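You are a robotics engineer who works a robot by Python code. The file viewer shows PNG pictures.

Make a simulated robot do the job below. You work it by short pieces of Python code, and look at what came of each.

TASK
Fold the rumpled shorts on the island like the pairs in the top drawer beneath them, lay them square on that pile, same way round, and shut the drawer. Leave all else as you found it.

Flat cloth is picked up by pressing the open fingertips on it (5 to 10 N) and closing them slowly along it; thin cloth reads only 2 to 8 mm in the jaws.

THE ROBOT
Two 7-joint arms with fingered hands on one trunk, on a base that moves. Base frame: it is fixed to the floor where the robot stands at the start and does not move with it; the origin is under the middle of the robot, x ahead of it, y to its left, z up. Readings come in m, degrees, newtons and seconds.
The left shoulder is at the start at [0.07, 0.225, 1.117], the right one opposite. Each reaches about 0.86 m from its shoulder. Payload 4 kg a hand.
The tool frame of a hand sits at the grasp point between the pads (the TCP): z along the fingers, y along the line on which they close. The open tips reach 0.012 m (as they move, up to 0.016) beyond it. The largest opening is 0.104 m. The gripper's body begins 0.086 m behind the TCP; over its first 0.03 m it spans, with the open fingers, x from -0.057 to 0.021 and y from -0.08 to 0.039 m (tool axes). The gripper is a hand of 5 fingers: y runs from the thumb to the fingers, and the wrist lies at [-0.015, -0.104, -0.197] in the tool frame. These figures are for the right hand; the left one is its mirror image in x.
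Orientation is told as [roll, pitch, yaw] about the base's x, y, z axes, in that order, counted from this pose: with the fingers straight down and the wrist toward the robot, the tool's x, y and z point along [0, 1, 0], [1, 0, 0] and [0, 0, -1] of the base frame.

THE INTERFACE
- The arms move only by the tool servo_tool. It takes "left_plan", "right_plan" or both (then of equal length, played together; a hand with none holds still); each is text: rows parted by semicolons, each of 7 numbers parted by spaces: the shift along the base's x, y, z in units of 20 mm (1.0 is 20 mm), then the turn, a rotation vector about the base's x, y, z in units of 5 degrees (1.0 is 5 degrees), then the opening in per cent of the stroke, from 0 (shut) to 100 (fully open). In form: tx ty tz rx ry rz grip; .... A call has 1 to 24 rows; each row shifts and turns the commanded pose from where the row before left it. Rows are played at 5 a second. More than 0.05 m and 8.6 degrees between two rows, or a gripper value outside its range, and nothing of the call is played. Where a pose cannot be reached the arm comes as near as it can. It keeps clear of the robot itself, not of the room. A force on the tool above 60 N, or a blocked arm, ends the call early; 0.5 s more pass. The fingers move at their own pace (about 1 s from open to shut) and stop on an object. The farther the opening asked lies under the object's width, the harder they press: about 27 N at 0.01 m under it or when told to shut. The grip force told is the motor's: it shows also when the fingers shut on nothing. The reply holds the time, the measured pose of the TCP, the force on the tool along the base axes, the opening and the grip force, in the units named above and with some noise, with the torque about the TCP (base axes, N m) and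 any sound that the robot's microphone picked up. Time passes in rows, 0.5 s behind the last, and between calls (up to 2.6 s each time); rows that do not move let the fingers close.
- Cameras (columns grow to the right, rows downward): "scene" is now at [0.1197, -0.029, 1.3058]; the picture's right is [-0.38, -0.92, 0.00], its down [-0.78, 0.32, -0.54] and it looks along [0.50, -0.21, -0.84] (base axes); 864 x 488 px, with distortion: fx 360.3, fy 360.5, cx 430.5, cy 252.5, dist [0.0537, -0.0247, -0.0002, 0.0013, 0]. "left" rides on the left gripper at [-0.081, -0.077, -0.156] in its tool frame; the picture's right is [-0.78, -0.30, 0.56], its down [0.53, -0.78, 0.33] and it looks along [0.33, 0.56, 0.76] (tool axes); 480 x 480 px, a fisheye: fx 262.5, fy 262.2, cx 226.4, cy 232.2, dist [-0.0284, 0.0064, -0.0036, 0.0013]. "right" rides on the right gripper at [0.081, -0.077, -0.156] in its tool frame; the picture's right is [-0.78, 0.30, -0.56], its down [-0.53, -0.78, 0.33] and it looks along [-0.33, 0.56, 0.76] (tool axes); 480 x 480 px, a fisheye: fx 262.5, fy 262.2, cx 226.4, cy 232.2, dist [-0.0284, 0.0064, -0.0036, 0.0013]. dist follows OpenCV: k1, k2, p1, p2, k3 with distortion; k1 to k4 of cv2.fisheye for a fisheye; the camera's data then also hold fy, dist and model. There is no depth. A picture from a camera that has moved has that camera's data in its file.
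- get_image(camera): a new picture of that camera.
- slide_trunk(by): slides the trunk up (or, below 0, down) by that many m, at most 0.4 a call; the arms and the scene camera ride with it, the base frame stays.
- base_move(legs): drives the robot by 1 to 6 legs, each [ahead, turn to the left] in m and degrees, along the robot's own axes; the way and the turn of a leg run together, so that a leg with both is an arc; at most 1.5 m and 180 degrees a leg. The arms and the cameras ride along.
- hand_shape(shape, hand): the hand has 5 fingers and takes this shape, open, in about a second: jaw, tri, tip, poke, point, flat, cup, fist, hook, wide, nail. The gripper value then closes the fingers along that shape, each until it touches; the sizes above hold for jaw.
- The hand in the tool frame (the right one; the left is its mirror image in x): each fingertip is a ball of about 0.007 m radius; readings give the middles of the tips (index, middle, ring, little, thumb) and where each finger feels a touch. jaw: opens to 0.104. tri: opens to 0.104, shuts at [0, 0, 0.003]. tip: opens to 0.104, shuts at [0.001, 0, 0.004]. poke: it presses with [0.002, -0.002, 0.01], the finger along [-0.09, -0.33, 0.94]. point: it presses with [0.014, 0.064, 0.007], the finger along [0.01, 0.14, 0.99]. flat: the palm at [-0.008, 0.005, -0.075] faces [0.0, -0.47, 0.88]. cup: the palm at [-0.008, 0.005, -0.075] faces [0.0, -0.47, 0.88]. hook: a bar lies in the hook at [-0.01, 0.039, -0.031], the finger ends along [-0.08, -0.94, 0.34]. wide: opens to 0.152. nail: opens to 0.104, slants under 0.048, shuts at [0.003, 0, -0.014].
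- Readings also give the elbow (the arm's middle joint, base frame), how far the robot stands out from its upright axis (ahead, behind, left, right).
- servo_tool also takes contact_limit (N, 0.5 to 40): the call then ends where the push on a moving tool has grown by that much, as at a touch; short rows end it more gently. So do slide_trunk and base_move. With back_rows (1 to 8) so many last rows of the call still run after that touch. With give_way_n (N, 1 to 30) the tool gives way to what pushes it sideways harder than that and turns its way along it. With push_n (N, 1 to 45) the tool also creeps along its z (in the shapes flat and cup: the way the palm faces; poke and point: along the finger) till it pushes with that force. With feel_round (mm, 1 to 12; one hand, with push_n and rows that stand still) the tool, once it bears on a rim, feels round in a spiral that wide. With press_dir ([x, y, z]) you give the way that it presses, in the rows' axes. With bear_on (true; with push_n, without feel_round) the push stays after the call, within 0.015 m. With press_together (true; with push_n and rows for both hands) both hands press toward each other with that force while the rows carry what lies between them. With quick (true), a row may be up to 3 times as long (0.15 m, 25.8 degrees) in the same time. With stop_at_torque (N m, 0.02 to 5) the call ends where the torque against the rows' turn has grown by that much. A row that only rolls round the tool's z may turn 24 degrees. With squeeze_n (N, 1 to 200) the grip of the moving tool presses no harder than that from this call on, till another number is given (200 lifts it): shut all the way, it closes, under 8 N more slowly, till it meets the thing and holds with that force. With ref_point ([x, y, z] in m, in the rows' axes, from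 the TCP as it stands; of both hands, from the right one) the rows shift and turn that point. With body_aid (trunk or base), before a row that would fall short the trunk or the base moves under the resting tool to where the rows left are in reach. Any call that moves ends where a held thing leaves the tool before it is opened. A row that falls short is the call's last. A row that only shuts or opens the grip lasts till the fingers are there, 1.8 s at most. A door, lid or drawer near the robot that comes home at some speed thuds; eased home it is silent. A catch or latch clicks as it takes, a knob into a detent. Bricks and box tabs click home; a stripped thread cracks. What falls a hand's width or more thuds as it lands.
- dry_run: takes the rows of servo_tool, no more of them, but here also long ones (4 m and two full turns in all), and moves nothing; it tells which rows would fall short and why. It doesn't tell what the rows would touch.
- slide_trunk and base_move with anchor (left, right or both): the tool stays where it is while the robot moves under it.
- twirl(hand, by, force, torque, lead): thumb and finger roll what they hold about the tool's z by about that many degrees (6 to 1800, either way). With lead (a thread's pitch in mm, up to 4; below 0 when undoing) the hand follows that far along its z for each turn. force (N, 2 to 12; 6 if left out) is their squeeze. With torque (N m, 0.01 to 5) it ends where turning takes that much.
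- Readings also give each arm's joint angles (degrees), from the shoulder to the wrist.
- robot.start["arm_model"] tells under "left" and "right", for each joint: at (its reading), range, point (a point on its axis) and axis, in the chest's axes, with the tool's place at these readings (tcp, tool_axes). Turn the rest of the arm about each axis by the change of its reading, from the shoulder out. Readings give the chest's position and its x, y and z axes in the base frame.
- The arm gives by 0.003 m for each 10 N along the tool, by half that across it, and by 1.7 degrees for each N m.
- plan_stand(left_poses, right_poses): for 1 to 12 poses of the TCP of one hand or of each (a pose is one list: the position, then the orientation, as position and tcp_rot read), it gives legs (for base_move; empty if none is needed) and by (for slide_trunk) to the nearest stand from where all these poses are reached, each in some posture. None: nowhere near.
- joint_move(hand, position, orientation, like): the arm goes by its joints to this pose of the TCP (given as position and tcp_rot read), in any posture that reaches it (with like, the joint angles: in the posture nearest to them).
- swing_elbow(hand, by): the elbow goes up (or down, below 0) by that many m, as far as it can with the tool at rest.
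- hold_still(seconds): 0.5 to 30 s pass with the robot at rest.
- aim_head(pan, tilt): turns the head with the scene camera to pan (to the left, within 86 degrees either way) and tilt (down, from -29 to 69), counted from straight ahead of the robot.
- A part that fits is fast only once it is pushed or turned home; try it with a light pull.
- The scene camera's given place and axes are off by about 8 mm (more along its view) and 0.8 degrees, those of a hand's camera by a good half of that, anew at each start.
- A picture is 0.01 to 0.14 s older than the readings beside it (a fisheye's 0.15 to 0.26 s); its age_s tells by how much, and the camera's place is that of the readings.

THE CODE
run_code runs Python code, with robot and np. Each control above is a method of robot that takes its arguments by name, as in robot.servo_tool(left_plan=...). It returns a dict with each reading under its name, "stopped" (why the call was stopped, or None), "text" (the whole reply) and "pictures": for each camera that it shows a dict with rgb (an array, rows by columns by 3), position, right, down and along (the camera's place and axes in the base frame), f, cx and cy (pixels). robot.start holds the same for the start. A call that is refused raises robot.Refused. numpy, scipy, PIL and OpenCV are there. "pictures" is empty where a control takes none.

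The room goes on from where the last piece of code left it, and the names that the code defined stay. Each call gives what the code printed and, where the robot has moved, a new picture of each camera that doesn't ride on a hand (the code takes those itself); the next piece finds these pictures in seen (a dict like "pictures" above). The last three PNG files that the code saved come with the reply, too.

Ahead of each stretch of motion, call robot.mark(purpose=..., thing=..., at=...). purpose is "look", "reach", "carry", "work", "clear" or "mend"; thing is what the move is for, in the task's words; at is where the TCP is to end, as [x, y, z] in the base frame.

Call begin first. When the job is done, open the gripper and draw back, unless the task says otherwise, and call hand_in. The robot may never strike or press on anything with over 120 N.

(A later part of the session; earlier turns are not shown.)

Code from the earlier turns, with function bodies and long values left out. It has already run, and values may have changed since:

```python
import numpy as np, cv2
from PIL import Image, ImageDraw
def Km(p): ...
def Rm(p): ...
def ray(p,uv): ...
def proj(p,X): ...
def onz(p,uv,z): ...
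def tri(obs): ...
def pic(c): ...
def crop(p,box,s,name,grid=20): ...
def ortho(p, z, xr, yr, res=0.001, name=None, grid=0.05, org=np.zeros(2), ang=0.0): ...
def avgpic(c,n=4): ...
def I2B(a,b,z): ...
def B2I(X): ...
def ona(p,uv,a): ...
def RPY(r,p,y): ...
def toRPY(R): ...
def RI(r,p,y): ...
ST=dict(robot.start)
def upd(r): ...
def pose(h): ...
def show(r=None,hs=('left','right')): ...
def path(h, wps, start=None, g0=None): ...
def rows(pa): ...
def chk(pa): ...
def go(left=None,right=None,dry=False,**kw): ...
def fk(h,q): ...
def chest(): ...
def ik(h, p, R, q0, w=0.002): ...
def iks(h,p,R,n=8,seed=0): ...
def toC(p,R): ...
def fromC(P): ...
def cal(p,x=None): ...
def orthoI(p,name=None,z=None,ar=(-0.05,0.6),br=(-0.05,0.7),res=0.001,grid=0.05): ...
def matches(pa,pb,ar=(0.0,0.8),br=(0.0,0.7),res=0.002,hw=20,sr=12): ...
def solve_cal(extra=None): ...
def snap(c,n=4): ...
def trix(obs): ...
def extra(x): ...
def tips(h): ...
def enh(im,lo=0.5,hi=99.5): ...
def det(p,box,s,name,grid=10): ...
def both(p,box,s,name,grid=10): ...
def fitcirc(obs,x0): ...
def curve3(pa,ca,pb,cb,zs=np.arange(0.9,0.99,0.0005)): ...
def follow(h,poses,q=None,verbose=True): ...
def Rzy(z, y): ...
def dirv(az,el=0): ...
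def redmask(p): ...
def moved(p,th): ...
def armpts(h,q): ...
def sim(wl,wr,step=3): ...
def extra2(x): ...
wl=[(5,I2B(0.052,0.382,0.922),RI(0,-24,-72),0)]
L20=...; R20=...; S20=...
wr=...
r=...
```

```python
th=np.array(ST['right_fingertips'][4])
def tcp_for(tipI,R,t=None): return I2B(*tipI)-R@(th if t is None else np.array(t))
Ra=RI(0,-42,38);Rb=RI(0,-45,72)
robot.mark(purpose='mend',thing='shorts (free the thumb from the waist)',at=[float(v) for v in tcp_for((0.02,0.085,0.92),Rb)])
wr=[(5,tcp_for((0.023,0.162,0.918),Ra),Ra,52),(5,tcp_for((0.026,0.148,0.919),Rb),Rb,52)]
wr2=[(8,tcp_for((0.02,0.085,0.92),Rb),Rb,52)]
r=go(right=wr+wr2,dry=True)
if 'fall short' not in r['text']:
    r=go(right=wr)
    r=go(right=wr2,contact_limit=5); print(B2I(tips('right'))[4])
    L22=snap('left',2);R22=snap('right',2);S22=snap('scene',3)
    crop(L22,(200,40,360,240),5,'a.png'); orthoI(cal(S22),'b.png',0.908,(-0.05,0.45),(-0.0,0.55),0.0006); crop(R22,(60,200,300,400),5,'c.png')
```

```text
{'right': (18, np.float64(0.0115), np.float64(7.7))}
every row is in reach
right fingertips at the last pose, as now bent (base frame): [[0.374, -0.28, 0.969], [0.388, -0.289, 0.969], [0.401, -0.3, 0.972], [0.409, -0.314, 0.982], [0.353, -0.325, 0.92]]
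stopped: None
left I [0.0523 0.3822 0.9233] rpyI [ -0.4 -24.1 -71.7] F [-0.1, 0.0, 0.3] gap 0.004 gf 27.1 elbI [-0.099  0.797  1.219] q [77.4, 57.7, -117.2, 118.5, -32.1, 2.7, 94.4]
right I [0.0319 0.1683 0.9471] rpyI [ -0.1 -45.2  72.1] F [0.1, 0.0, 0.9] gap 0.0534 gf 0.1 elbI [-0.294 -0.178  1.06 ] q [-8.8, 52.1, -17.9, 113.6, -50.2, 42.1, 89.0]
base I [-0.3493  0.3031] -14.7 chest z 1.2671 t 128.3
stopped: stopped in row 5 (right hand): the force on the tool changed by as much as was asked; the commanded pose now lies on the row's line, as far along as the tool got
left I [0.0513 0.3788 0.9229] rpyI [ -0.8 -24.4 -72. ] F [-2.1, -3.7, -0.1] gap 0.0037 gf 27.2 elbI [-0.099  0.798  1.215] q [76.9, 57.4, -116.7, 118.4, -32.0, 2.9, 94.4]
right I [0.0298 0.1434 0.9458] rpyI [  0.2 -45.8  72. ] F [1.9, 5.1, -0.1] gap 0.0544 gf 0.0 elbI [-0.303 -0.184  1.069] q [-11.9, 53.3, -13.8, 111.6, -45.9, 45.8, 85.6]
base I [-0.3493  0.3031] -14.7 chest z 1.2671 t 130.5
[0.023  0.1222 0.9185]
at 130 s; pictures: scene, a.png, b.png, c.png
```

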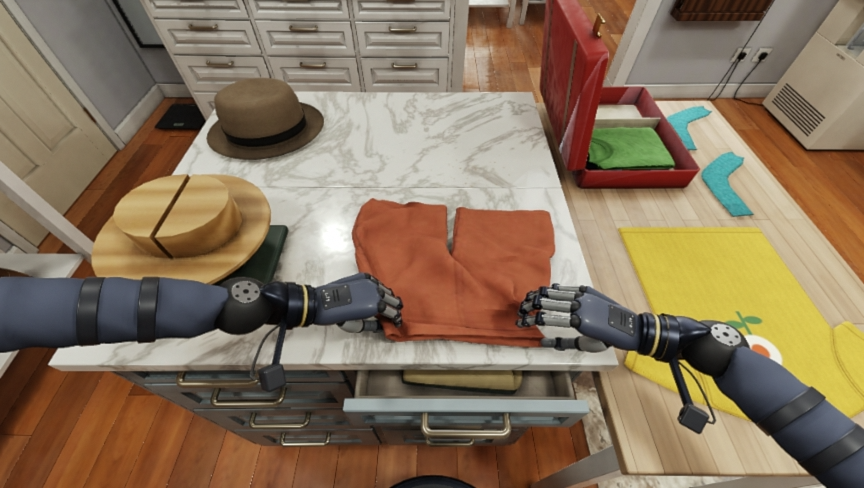

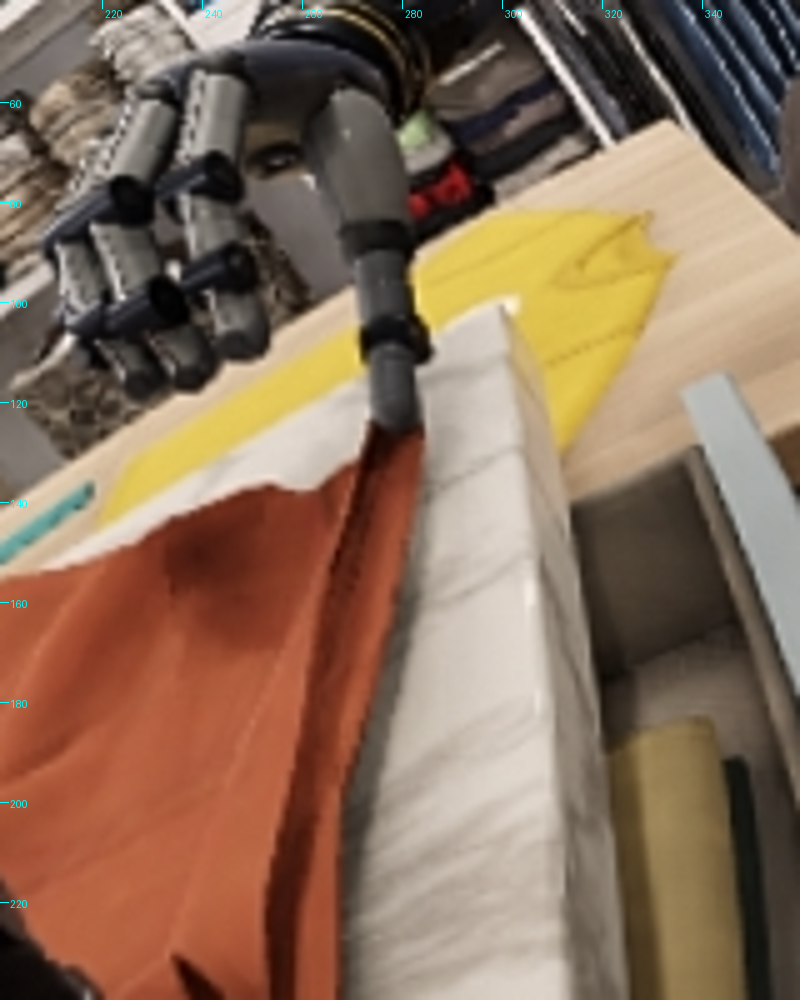

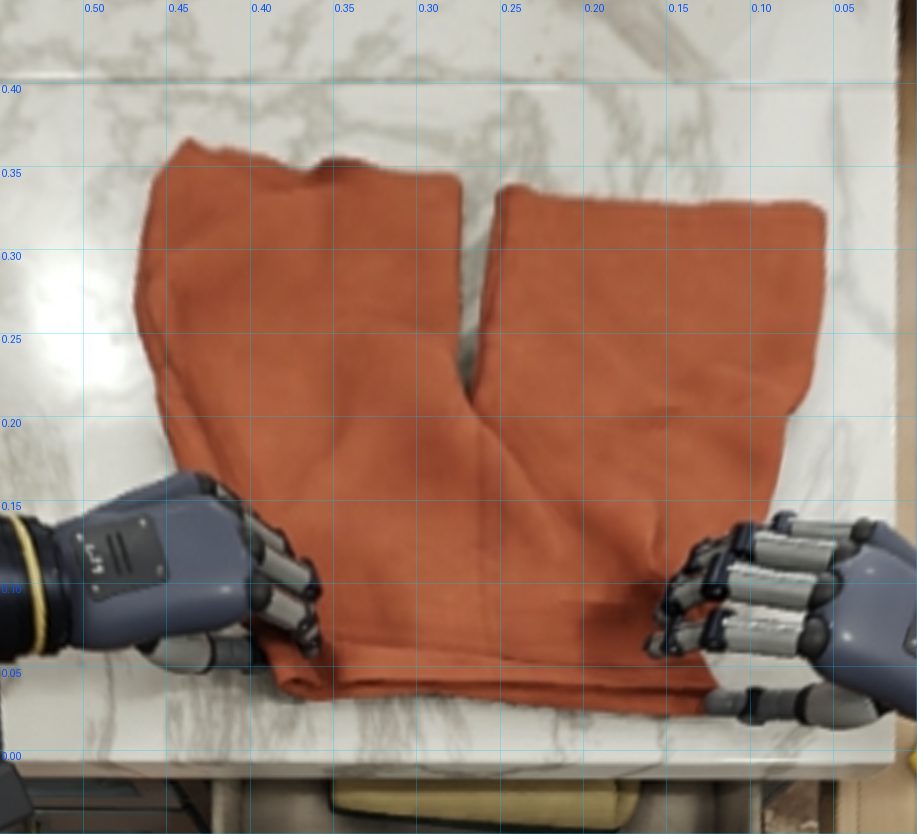

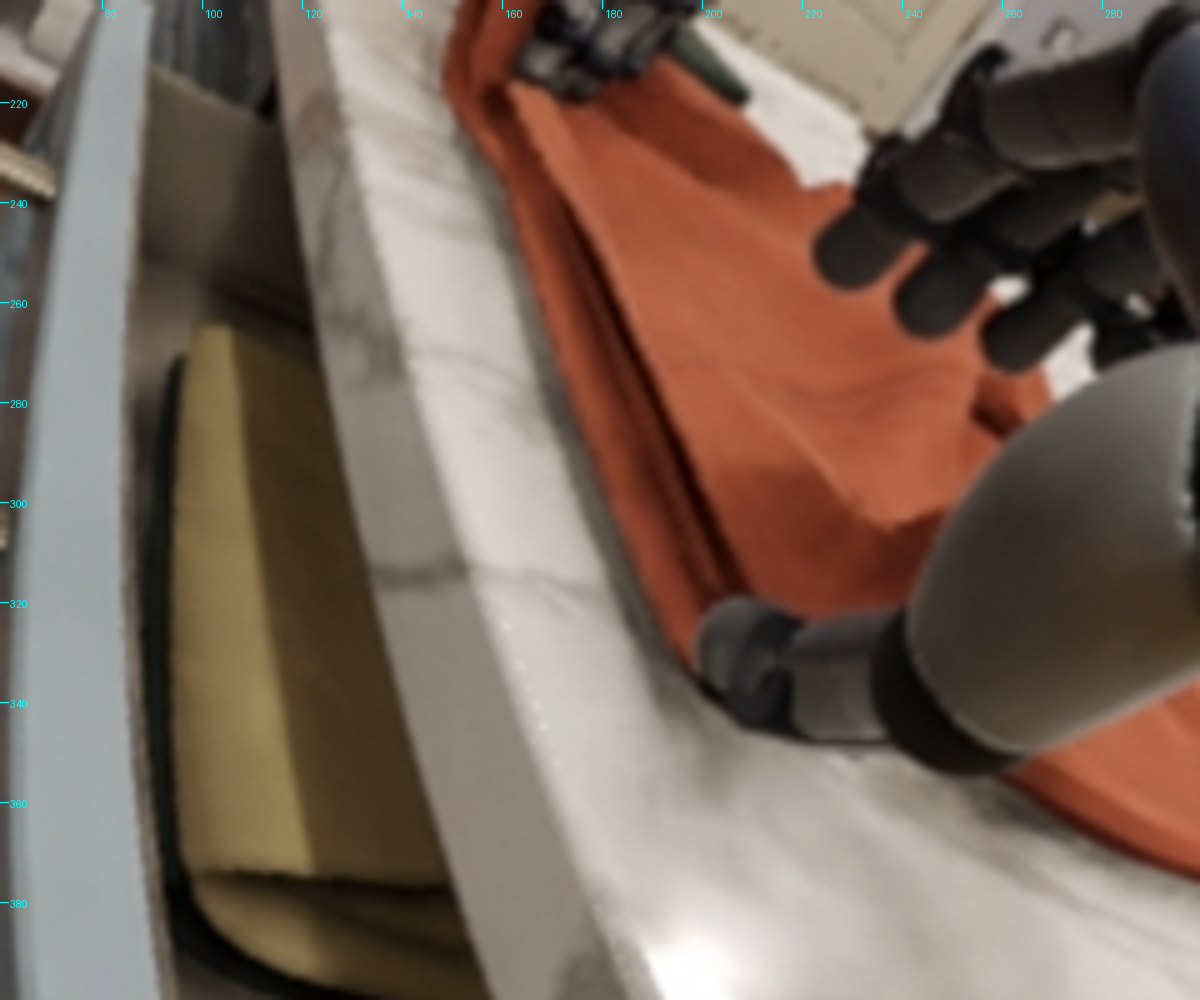

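```python
L22=snap('left',8);R22=snap('right',8);S22=snap('scene',8)
def bright(p,k=1.5,g=0.7):
    q=dict(p); q['rgb']=np.clip(255*(p['rgb']/255.*k)**g,0,255).astype(np.uint8); return q
crop(bright(L22,1.2),(255,90,305,150),16,'a.png',10); crop(bright(S22,1.2),(520,315,590,365),16,'b.png',10); crop(bright(R22,1.3),(180,300,250,360),14,'c.png',10)
print(ST['right_fingertips'],ST.get('right_touch'),ST['right_ft_torque'])
```

```text
[[0.0062, 0.034, 0.0042], [-0.0111, 0.0339, 0.0034], [-0.028, 0.0355, -0.0005], [-0.0421, 0.0375, -0.0118], [-0.0001, -0.0351, 0.0031]] [[0.0078, 0.0065, -0.0041], [-0.0095, 0.0045, -0.0015], [-0.0272, 0.0062, -0.0048], [-0.043, 0.0049, -0.0105], [0.0001, -0.0042, -0.0048]] [0.16, -0.05, -0.02]
at 130 s; pictures: a.png, b.png, c.png
```

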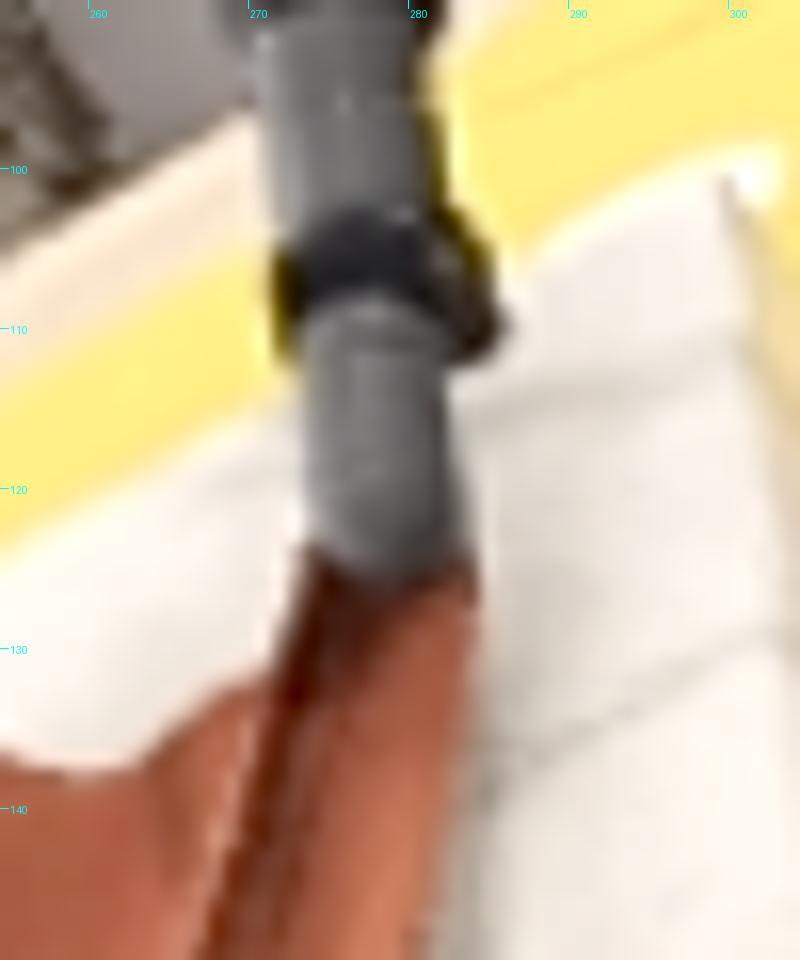

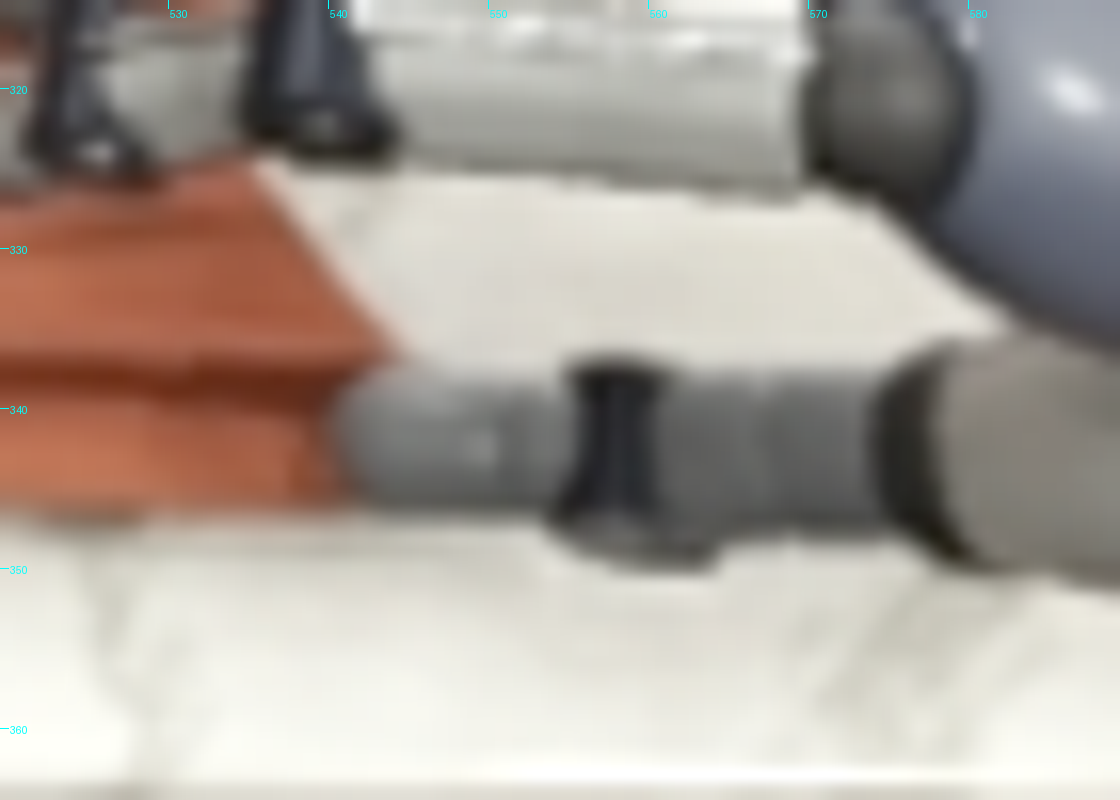

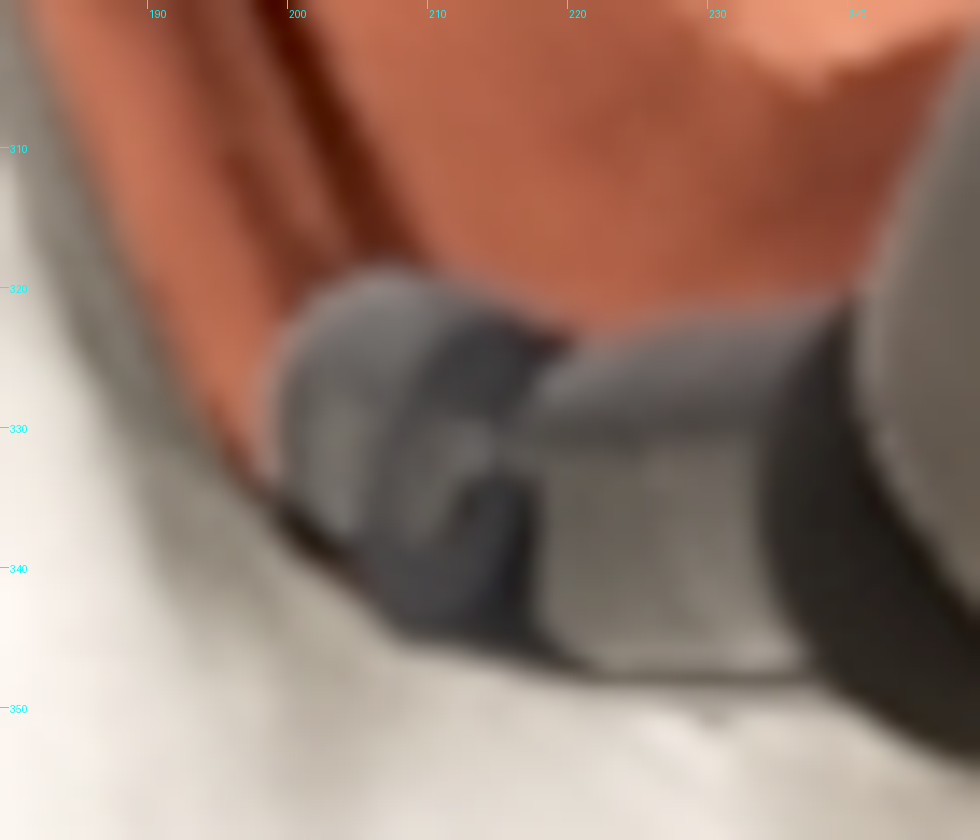

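```python
wr=[(3,tcp_for((0.024,0.141,0.921),Rb),Rb,52),(4,tcp_for((0.018,0.146,0.95),Rb),Rb,52)]
r=go(right=wr)
L23=snap('left',2);R23=snap('right',2);S23=snap('scene',3)
crop(L23,(200,20,360,220),5,'a.png'); orthoI(cal(S23),'b.png',0.908,(-0.05,0.45),(-0.0,0.55),0.0006); crop(R23,(60,200,300,400),5,'c.png')
```

```text
stopped: None
left I [0.0522 0.3807 0.9233] rpyI [ -0.7 -24.2 -72. ] F [1.1, 0.4, -0.6] gap 0.0037 gf 26.3 elbI [-0.099  0.797  1.218] q [77.1, 57.6, -116.9, 118.4, -32.0, 2.8, 94.4]
right I [0.0247 0.1665 0.9782] rpyI [  0.2 -44.2  71.9] F [0.1, 0.2, -0.1] gap 0.054 gf 0.0 elbI [-0.291 -0.2    1.084] q [-9.6, 57.9, -16.6, 119.8, -49.0, 38.1, 93.5]
base I [-0.3493  0.3031] -14.7 chest z 1.2671 t 132.2
at 132 s; pictures: scene, a.png, b.png, c.png
```

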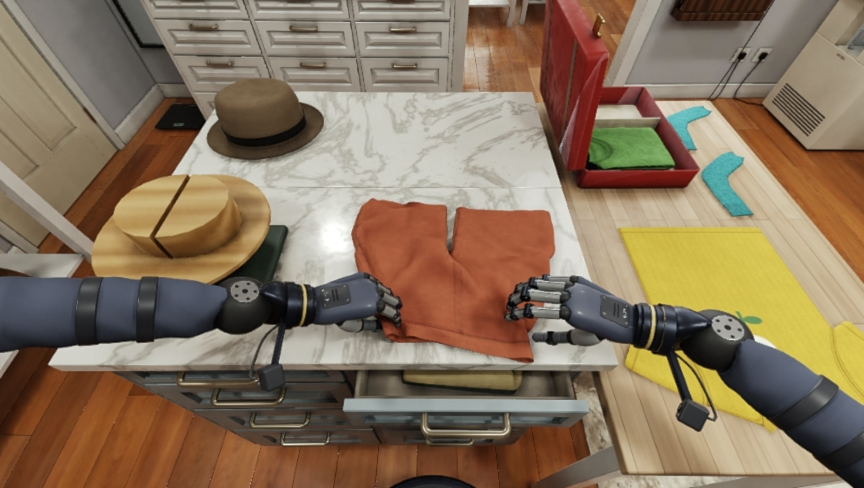

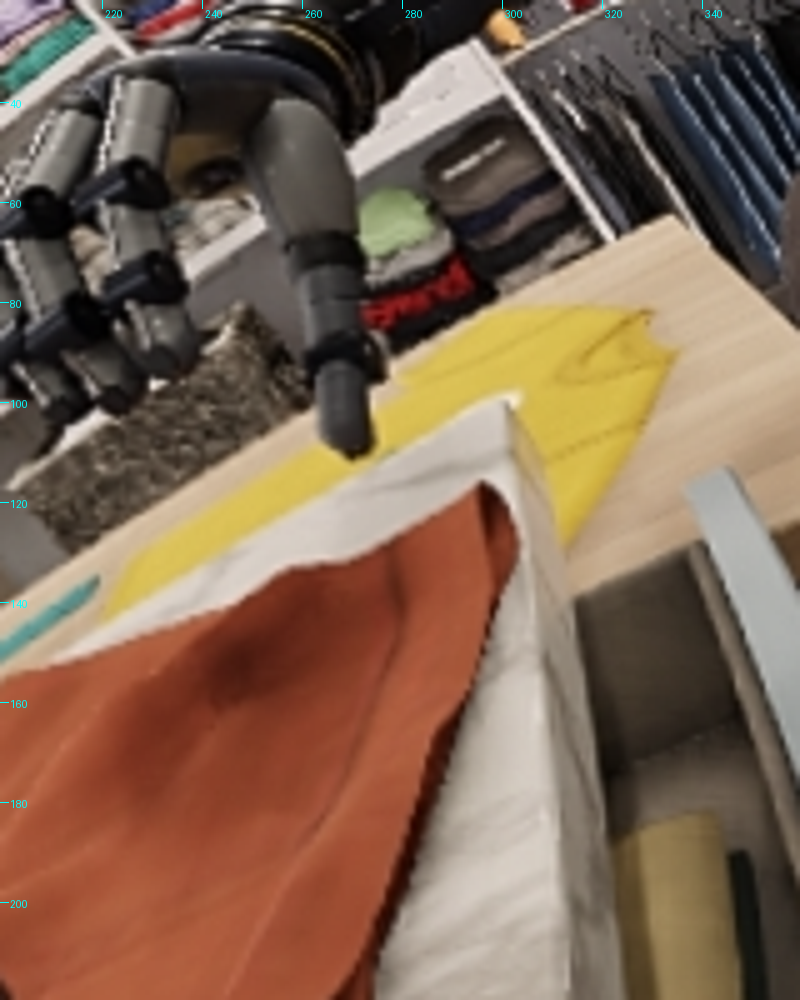

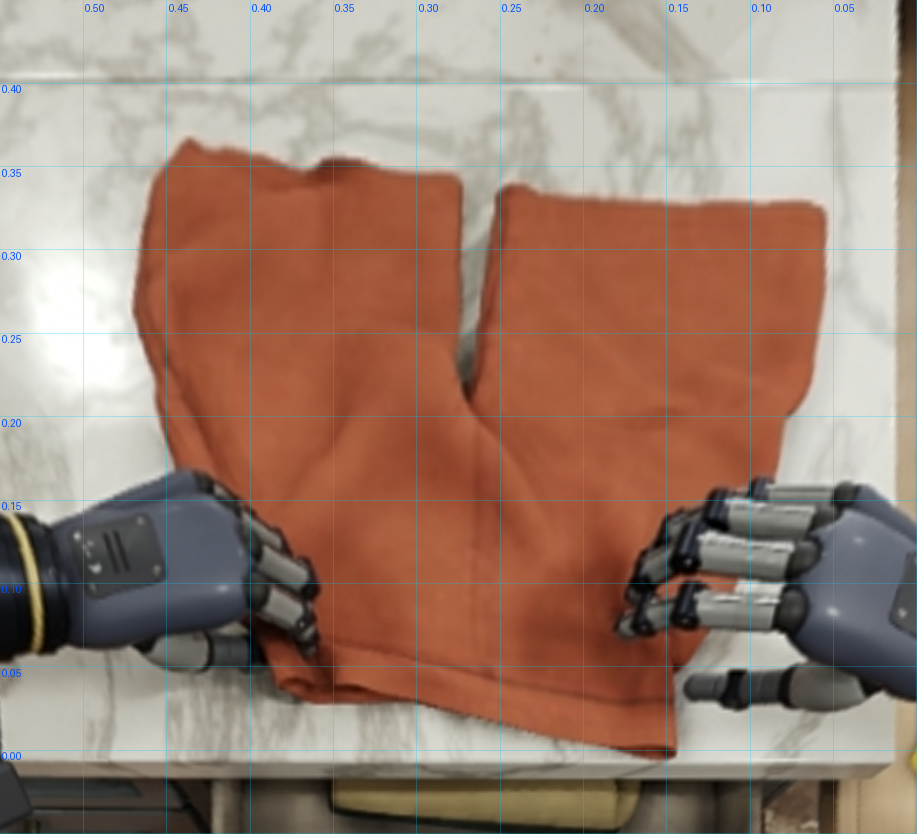

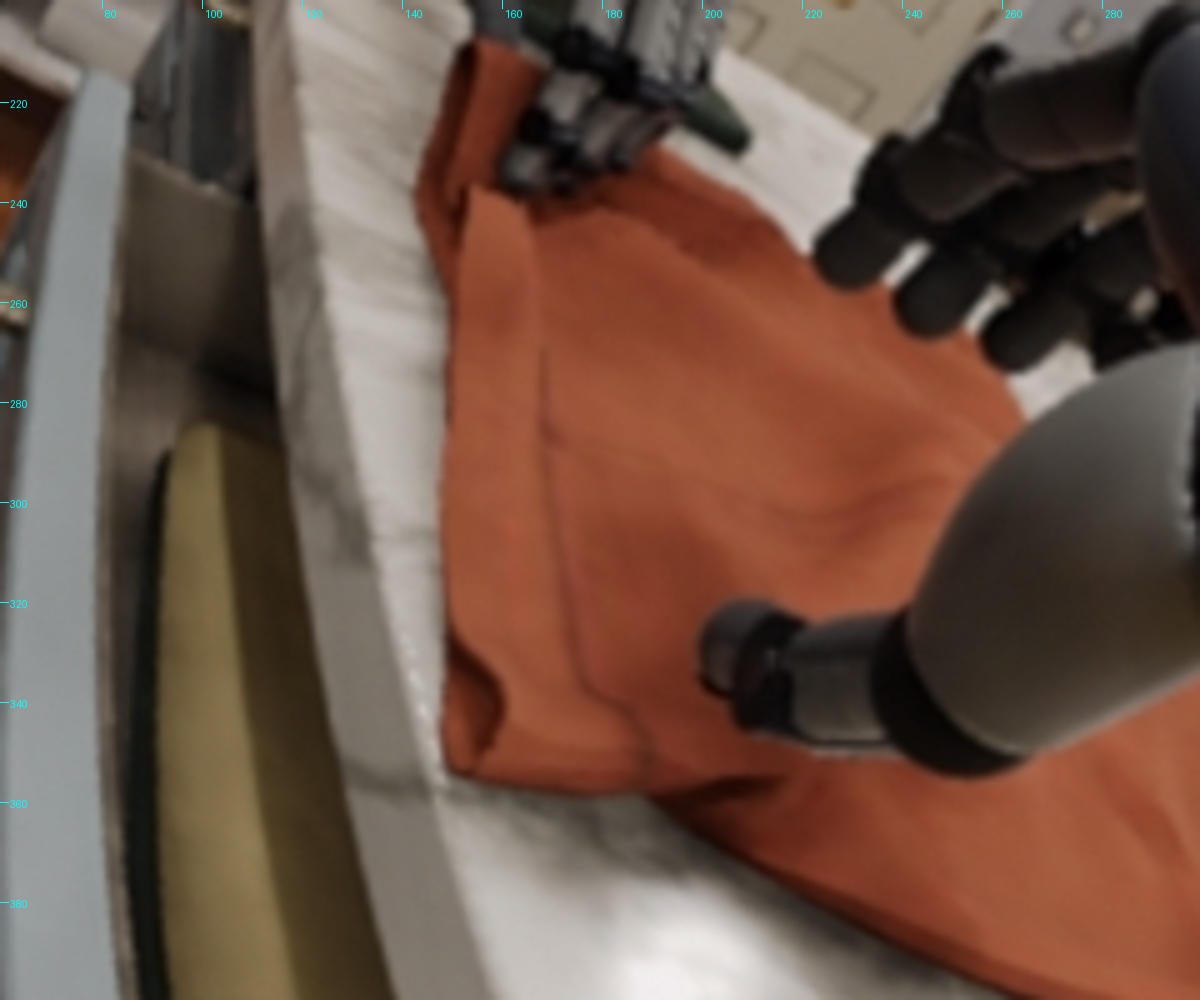

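```python
for tgt,R in (((0.32,0.447,0.908),RI(-15,0,70)),((0.32,0.447,0.908),RI(-20,-3,65)),((0.315,0.447,0.908),RI(-10,-3,60))):
    wr=[(6,I2B(0.13,0.24,1.01),RI(-5,-25,68),55),(9,I2B(tgt[0]-0.005,tgt[1]-0.005,0.97),R,55),(4,I2B(*tgt),R,55)]
    r=go(right=wr,dry=True); sim([(19,None,None,None)],wr,6)
    follow('right',[(I2B(*tgt),R)],np.array([60,10,-50,40,30,-40,60.]))
```

```text
{'right': (19, np.float64(0.0401), np.float64(3.5))}
every row is in reach
right fingertips at the last pose, as now bent (base frame): [[0.752, -0.021, 0.902], [0.765, -0.03, 0.907], [0.778, -0.038, 0.915], [0.788, -0.043, 0.931], [0.717, -0.081, 0.905]]
0  l err 0.000 m 26 r err 0.000 m 24 arms 0.173 hat 0.073 tcp dist 0.223
6  l err 0.000 m 26 r err 0.000 m 18 arms 0.115 hat 0.073 tcp dist 0.183
12  l err 0.000 m 26 r err 0.000 m 15 arms 0.104 hat 0.073 tcp dist 0.235
18  l err 0.000 m 26 r err 0.000 m 14 arms 0.078 hat 0.073 tcp dist 0.275
19  l err 0.000 m 26 r err 0.000 m 12 arms 0.071 hat 0.073 tcp dist 0.276
[0.32 0.45 0.91] [ 69. -11. -78.  33.  72. -42. -34.] err 0.0 0.0 margin 12 elbow,wrist [[0.02, 0.16, 1.16], [0.25, 0.36, 1.1]]
{'right': (19, np.float64(0.0401), np.float64(3.5))}
every row is in reach
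right fingertips at the last pose, as now bent (base frame): [[0.755, -0.023, 0.904], [0.767, -0.033, 0.91], [0.778, -0.042, 0.919], [0.786, -0.047, 0.936], [0.715, -0.079, 0.903]]
0  l err 0.000 m 26 r err 0.000 m 24 arms 0.173 hat 0.073 tcp dist 0.223
6  l err 0.000 m 26 r err 0.000 m 18 arms 0.115 hat 0.073 tcp dist 0.183
12  l err 0.000 m 26 r err 0.000 m 13 arms 0.088 hat 0.073 tcp dist 0.235
18  l err 0.000 m 26 r err 0.000 m 9 arms 0.058 hat 0.073 tcp dist 0.275
19  l err 0.000 m 26 r err 0.000 m 10 arms 0.052 hat 0.073 tcp dist 0.276
[0.32 0.45 0.91] [ 67.  -7. -79.  45.  54. -39. -14.] err 0.0 0.0 margin 16 elbow,wrist [[0.02, 0.14, 1.14], [0.22, 0.37, 1.09]]
{'right': (19, np.float64(0.0396), np.float64(3.5))}
every row is in reach
right fingertips at the last pose, as now bent (base frame): [[0.752, -0.023, 0.905], [0.763, -0.034, 0.908], [0.775, -0.045, 0.915], [0.784, -0.053, 0.929], [0.707, -0.075, 0.903]]
0  l err 0.000 m 26 r err 0.000 m 24 arms 0.173 hat 0.073 tcp dist 0.223
6  l err 0.000 m 26 r err 0.000 m 18 arms 0.115 hat 0.073 tcp dist 0.183
12  l err 0.000 m 26 r err 0.000 m 10 arms 0.101 hat 0.073 tcp dist 0.231
18  l err 0.000 m 26 r err 0.000 m 7 arms 0.079 hat 0.073 tcp dist 0.271
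19  l err 0.000 m 26 r err 0.000 m 9 arms 0.071 hat 0.073 tcp dist 0.272
[0.31 0.45 0.91] [ 68.  -8. -78.  39.  65. -41. -16.] err 0.0 0.0 margin 15 elbow,wrist [[0.02, 0.14, 1.15], [0.24, 0.36, 1.1]]
at 132 s; pictures: scene
```

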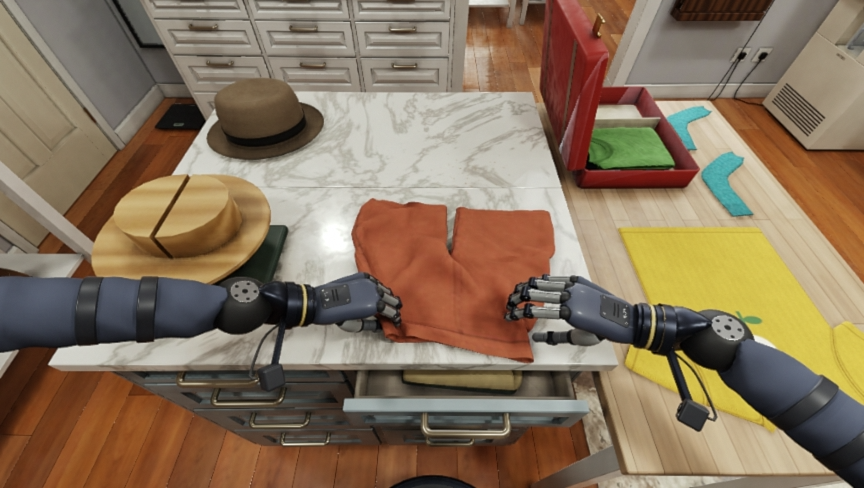

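```python
RH=RI(-13,0,72)
robot.mark(purpose='reach',thing='shorts (hem corner of the left leg)',at=[float(v) for v in I2B(0.318,0.455,0.91)])
wr=[(6,I2B(0.14,0.24,1.01),RI(-5,-25,70),50),(8,I2B(0.305,0.44,0.975),RH,45),(3,I2B(0.318,0.455,0.945),RH,44)]
r=go(right=wr,dry=True)
if 'fall short' not in r['text']:
    r=go(right=wr)
    R24=snap('right',3);S24=snap('scene',3)
    im=crop(R24,(100,160,340,420),4,'a.png'); d=ImageDraw.Draw(im); T=tips('right'); print(B2I(T))
    T[:,2]=0.905
    for u,v in proj(cal(R24),T): x,y=(u-100)*4,(v-160)*4; d.ellipse([x-4,y-4,x+4,y+4],fill=(0,255,0))
    im.save('a.png'); orthoI(cal(R24),'c.png',0.908,(0.2,0.42),(0.33,0.55),0.0003)
```

```text
{'right': (17, np.float64(0.0406), np.float64(3.4))}
every row is in reach
right fingertips at the last pose, as now bent (base frame): [[0.75, -0.012, 0.939], [0.764, -0.021, 0.943], [0.778, -0.029, 0.951], [0.788, -0.033, 0.966], [0.718, -0.073, 0.941]]
stopped: None
left I [0.0523 0.3808 0.9232] rpyI [ -0.7 -24.2 -72. ] F [0.4, 0.3, -0.5] gap 0.0037 gf 26.8 elbI [-0.099  0.797  1.218] q [77.0, 57.5, -116.9, 118.4, -32.0, 2.8, 94.4]
right I [0.3189 0.4547 0.9446] rpyI [-13.5   0.   72. ] F [-0.3, 0.6, -0.5] gap 0.0467 gf 0.1 elbI [0.029 0.159 1.176] q [72.6, -10.6, -77.8, 35.4, -104.0, 46.3, 145.0]
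base I [-0.3493  0.3032] -14.7 chest z 1.2673 t 136.1
[[0.3229 0.4851 0.9394]
 [0.3394 0.4813 0.9432]
 [0.3542 0.4753 0.951 ]
 [0.3657 0.4743 0.9656]
 [0.3093 0.4247 0.9418]]
at 136 s; pictures: scene, a.png, c.png
```

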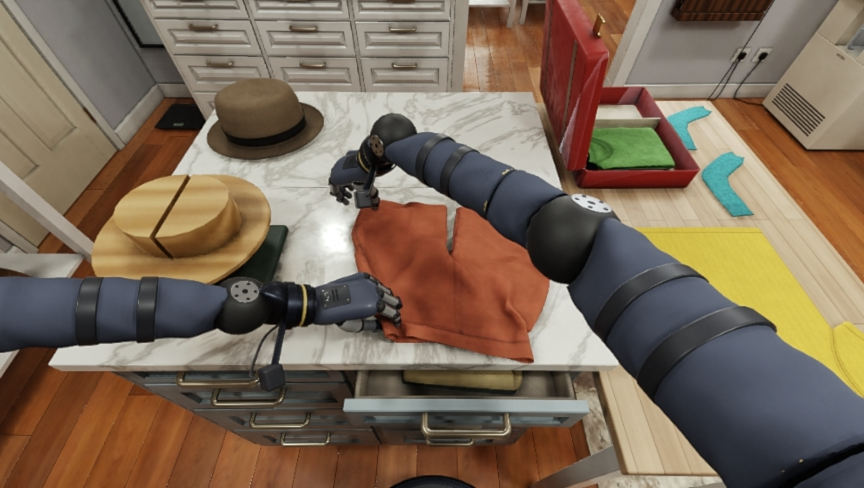

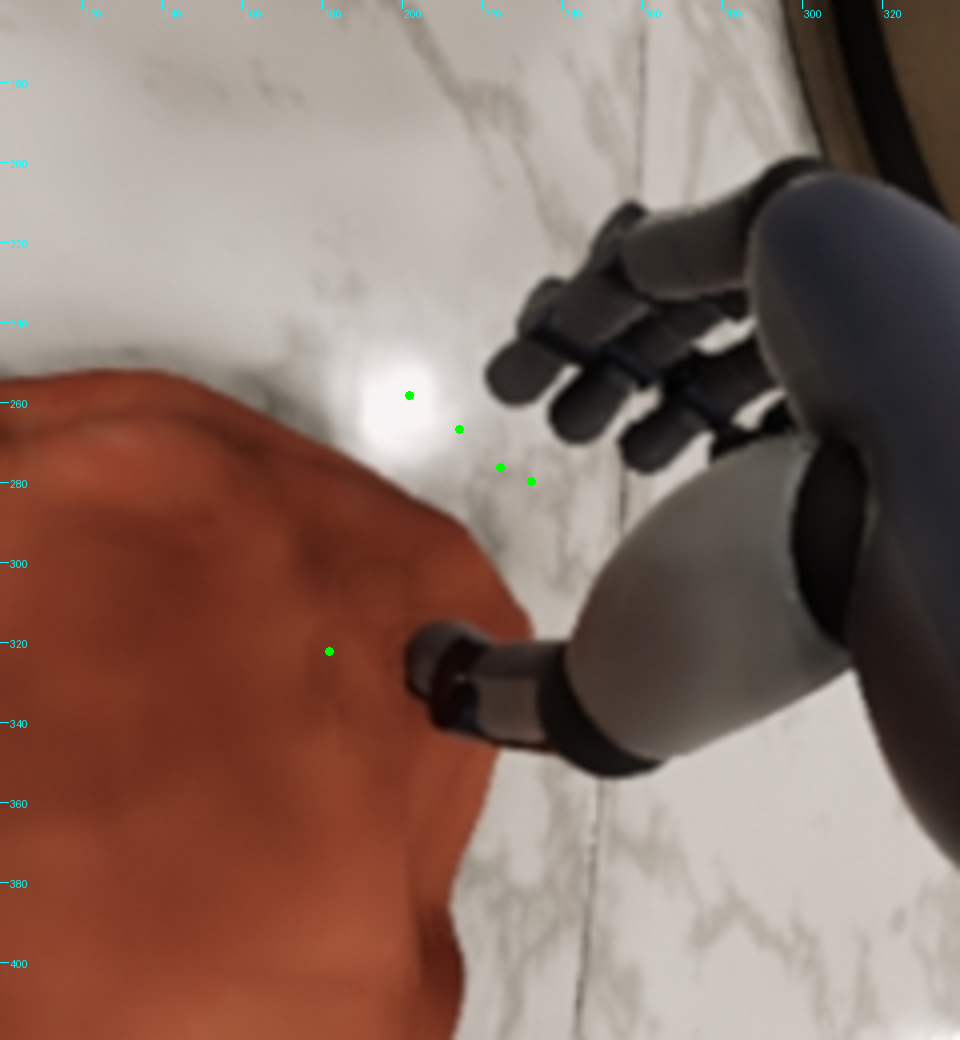

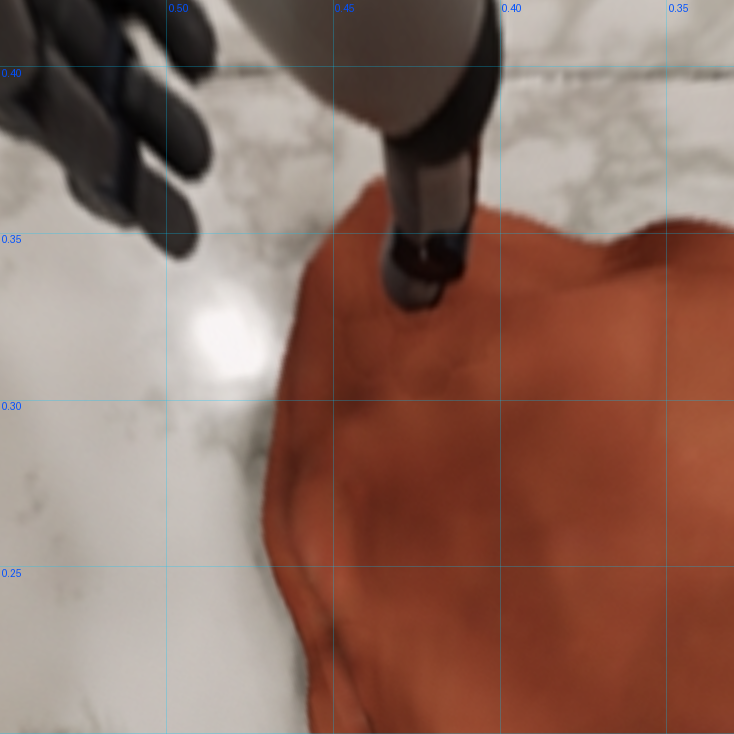

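```python
r=go(right=[(7,I2B(0.320,0.457,0.903),RH,44)],contact_limit=5); print(B2I(tips('right')))
pI=B2I(pose('right')[0])
r=go(right=[(8,I2B(pI[0]-0.004,pI[1]-0.013,pI[2]),None,0),(3,None,None,0)],push_n=5); print(B2I(tips('right')),r['right_fingertips'])
R25=snap('right',2); crop(bright(R25,1.2,0.8),(100,180,320,400),5,'a.png')
```

```text
stopped: stopped in row 7 (right hand): the force on the tool changed by as much as was asked; the commanded pose now lies on the row's line, as far along as the tool got
left I [0.0518 0.3807 0.9233] rpyI [ -0.7 -24.2 -72. ] F [-0.7, 0.5, 0.3] gap 0.0037 gf 27.1 elbI [-0.097  0.798  1.214] q [76.9, 57.5, -116.8, 118.4, -32.0, 2.8, 94.3]
right I [0.3191 0.4565 0.9134] rpyI [-12.9   0.1  72.1] F [0.2, 0.4, 0.2] gap 0.0465 gf 0.1 elbI [0.019 0.18  1.17 ] q [71.2, -14.5, -80.0, 26.3, -98.2, 42.9, 138.3]
base I [-0.3493  0.3032] -14.7 chest z 1.2689 t 138.3
[[0.323  0.4869 0.9082]
 [0.3387 0.4814 0.9114]
 [0.3545 0.4772 0.9195]
 [0.3661 0.4762 0.9339]
 [0.3096 0.4265 0.9106]]
stopped: None
left I [0.052  0.3809 0.9233] rpyI [ -0.7 -24.2 -72. ] F [-0.3, -0.2, -0.8] gap 0.0037 gf 26.8 elbI [-0.098  0.795  1.215] q [76.9, 57.5, -116.8, 118.4, -32.0, 2.8, 94.3]
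right I [0.3161 0.4455 0.9134] rpyI [-12.9  -0.4  72. ] F [1.4, 0.2, 5.3] gap 0.0054 gf 26.9 elbI [0.024 0.155 1.164] q [70.7, -9.9, -81.3, 33.8, -99.8, 42.6, 142.4]
base I [-0.3493  0.3031] -14.7 chest z 1.2689 t 141.6
[[0.3082 0.4544 0.9084]
 [0.3308 0.4497 0.9132]
 [0.3439 0.4418 0.9207]
 [0.3559 0.4403 0.9343]
 [0.3153 0.4455 0.9153]] [[0.0111, 0.006, 0.0026], [-0.0123, 0.0086, 0.0031], [-0.0285, 0.0051, -0.0009], [-0.0431, 0.0075, -0.0115], [0.0003, -0.0002, -0.002]]
at 142 s; pictures: scene, a.png
```

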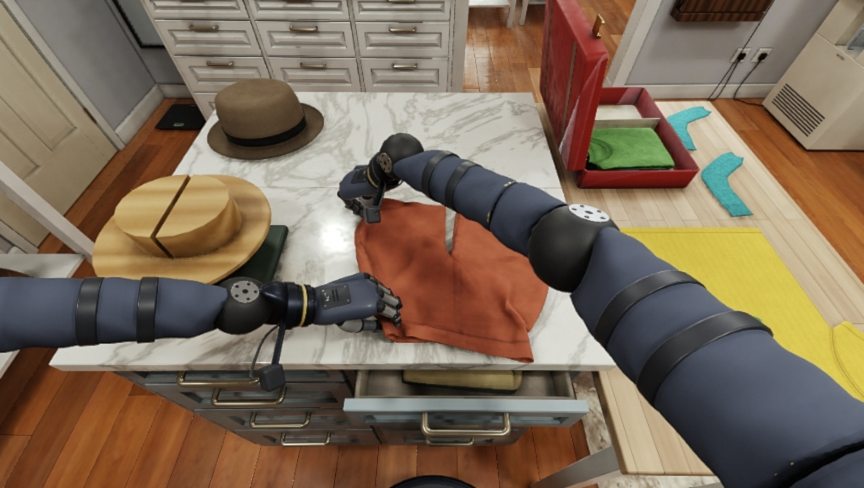

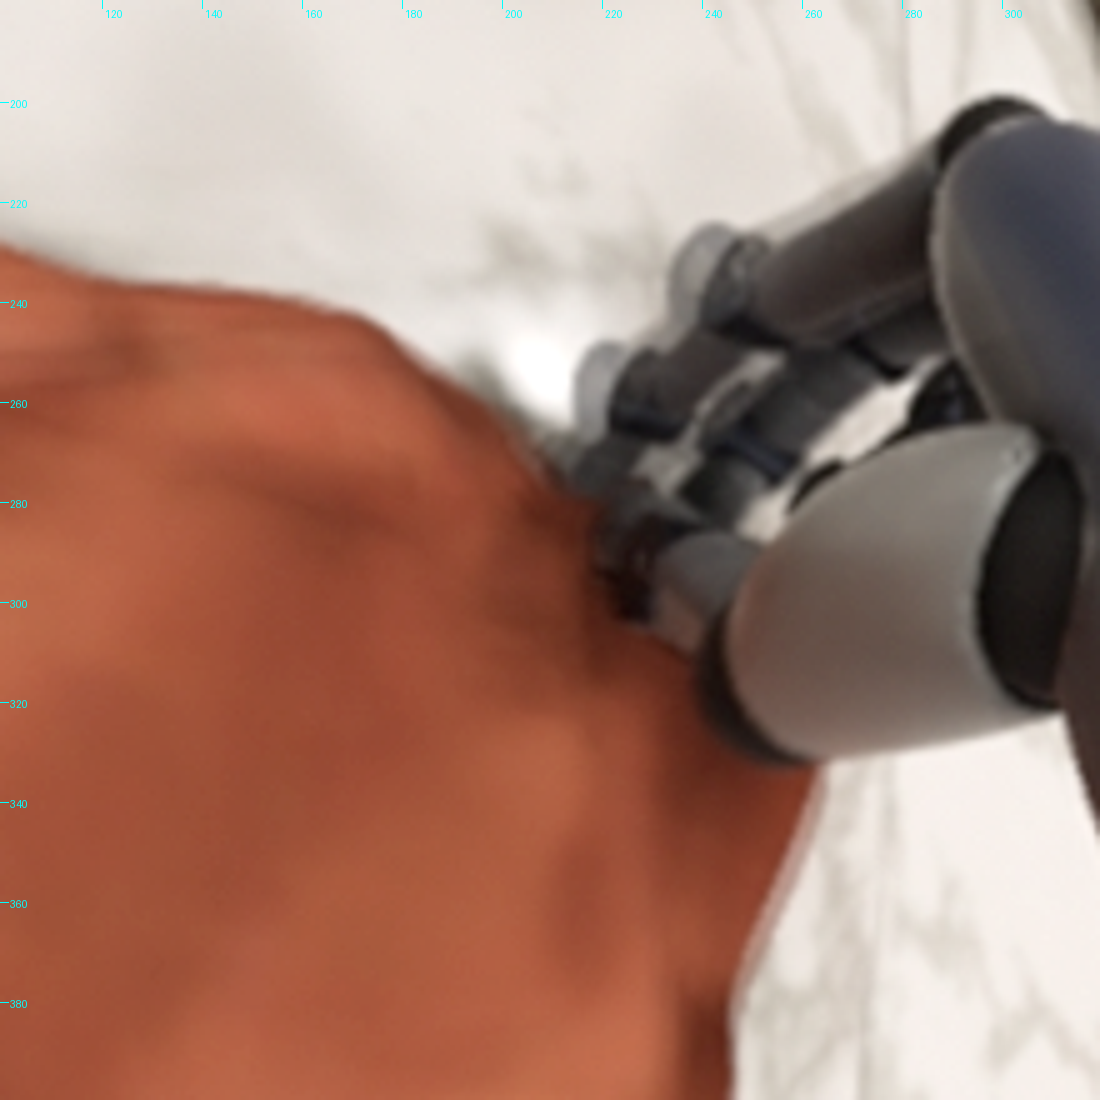

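```python
R25=snap('right',4); crop(bright(R25,1.4,0.7),(180,240,280,340),10,'a.png',10); S25=snap('scene',4); crop(bright(S25,1.2),(330,160,410,240),12,'b.png',10)
r=upd(robot.get_image(camera='left')); print(r['text'][:200]); print(ST['right_fingertips'],ST['right_finger_gap'])
crop(r['pictures']['left'],(0,0,480,480),2,'c.png')
```

```text
taken
[[0.0111, 0.006, 0.0026], [-0.0123, 0.0086, 0.0031], [-0.0285, 0.0051, -0.0009], [-0.0431, 0.0075, -0.0115], [0.0003, -0.0002, -0.002]] 0.0054
at 142 s; pictures: a.png, b.png, c.png
```

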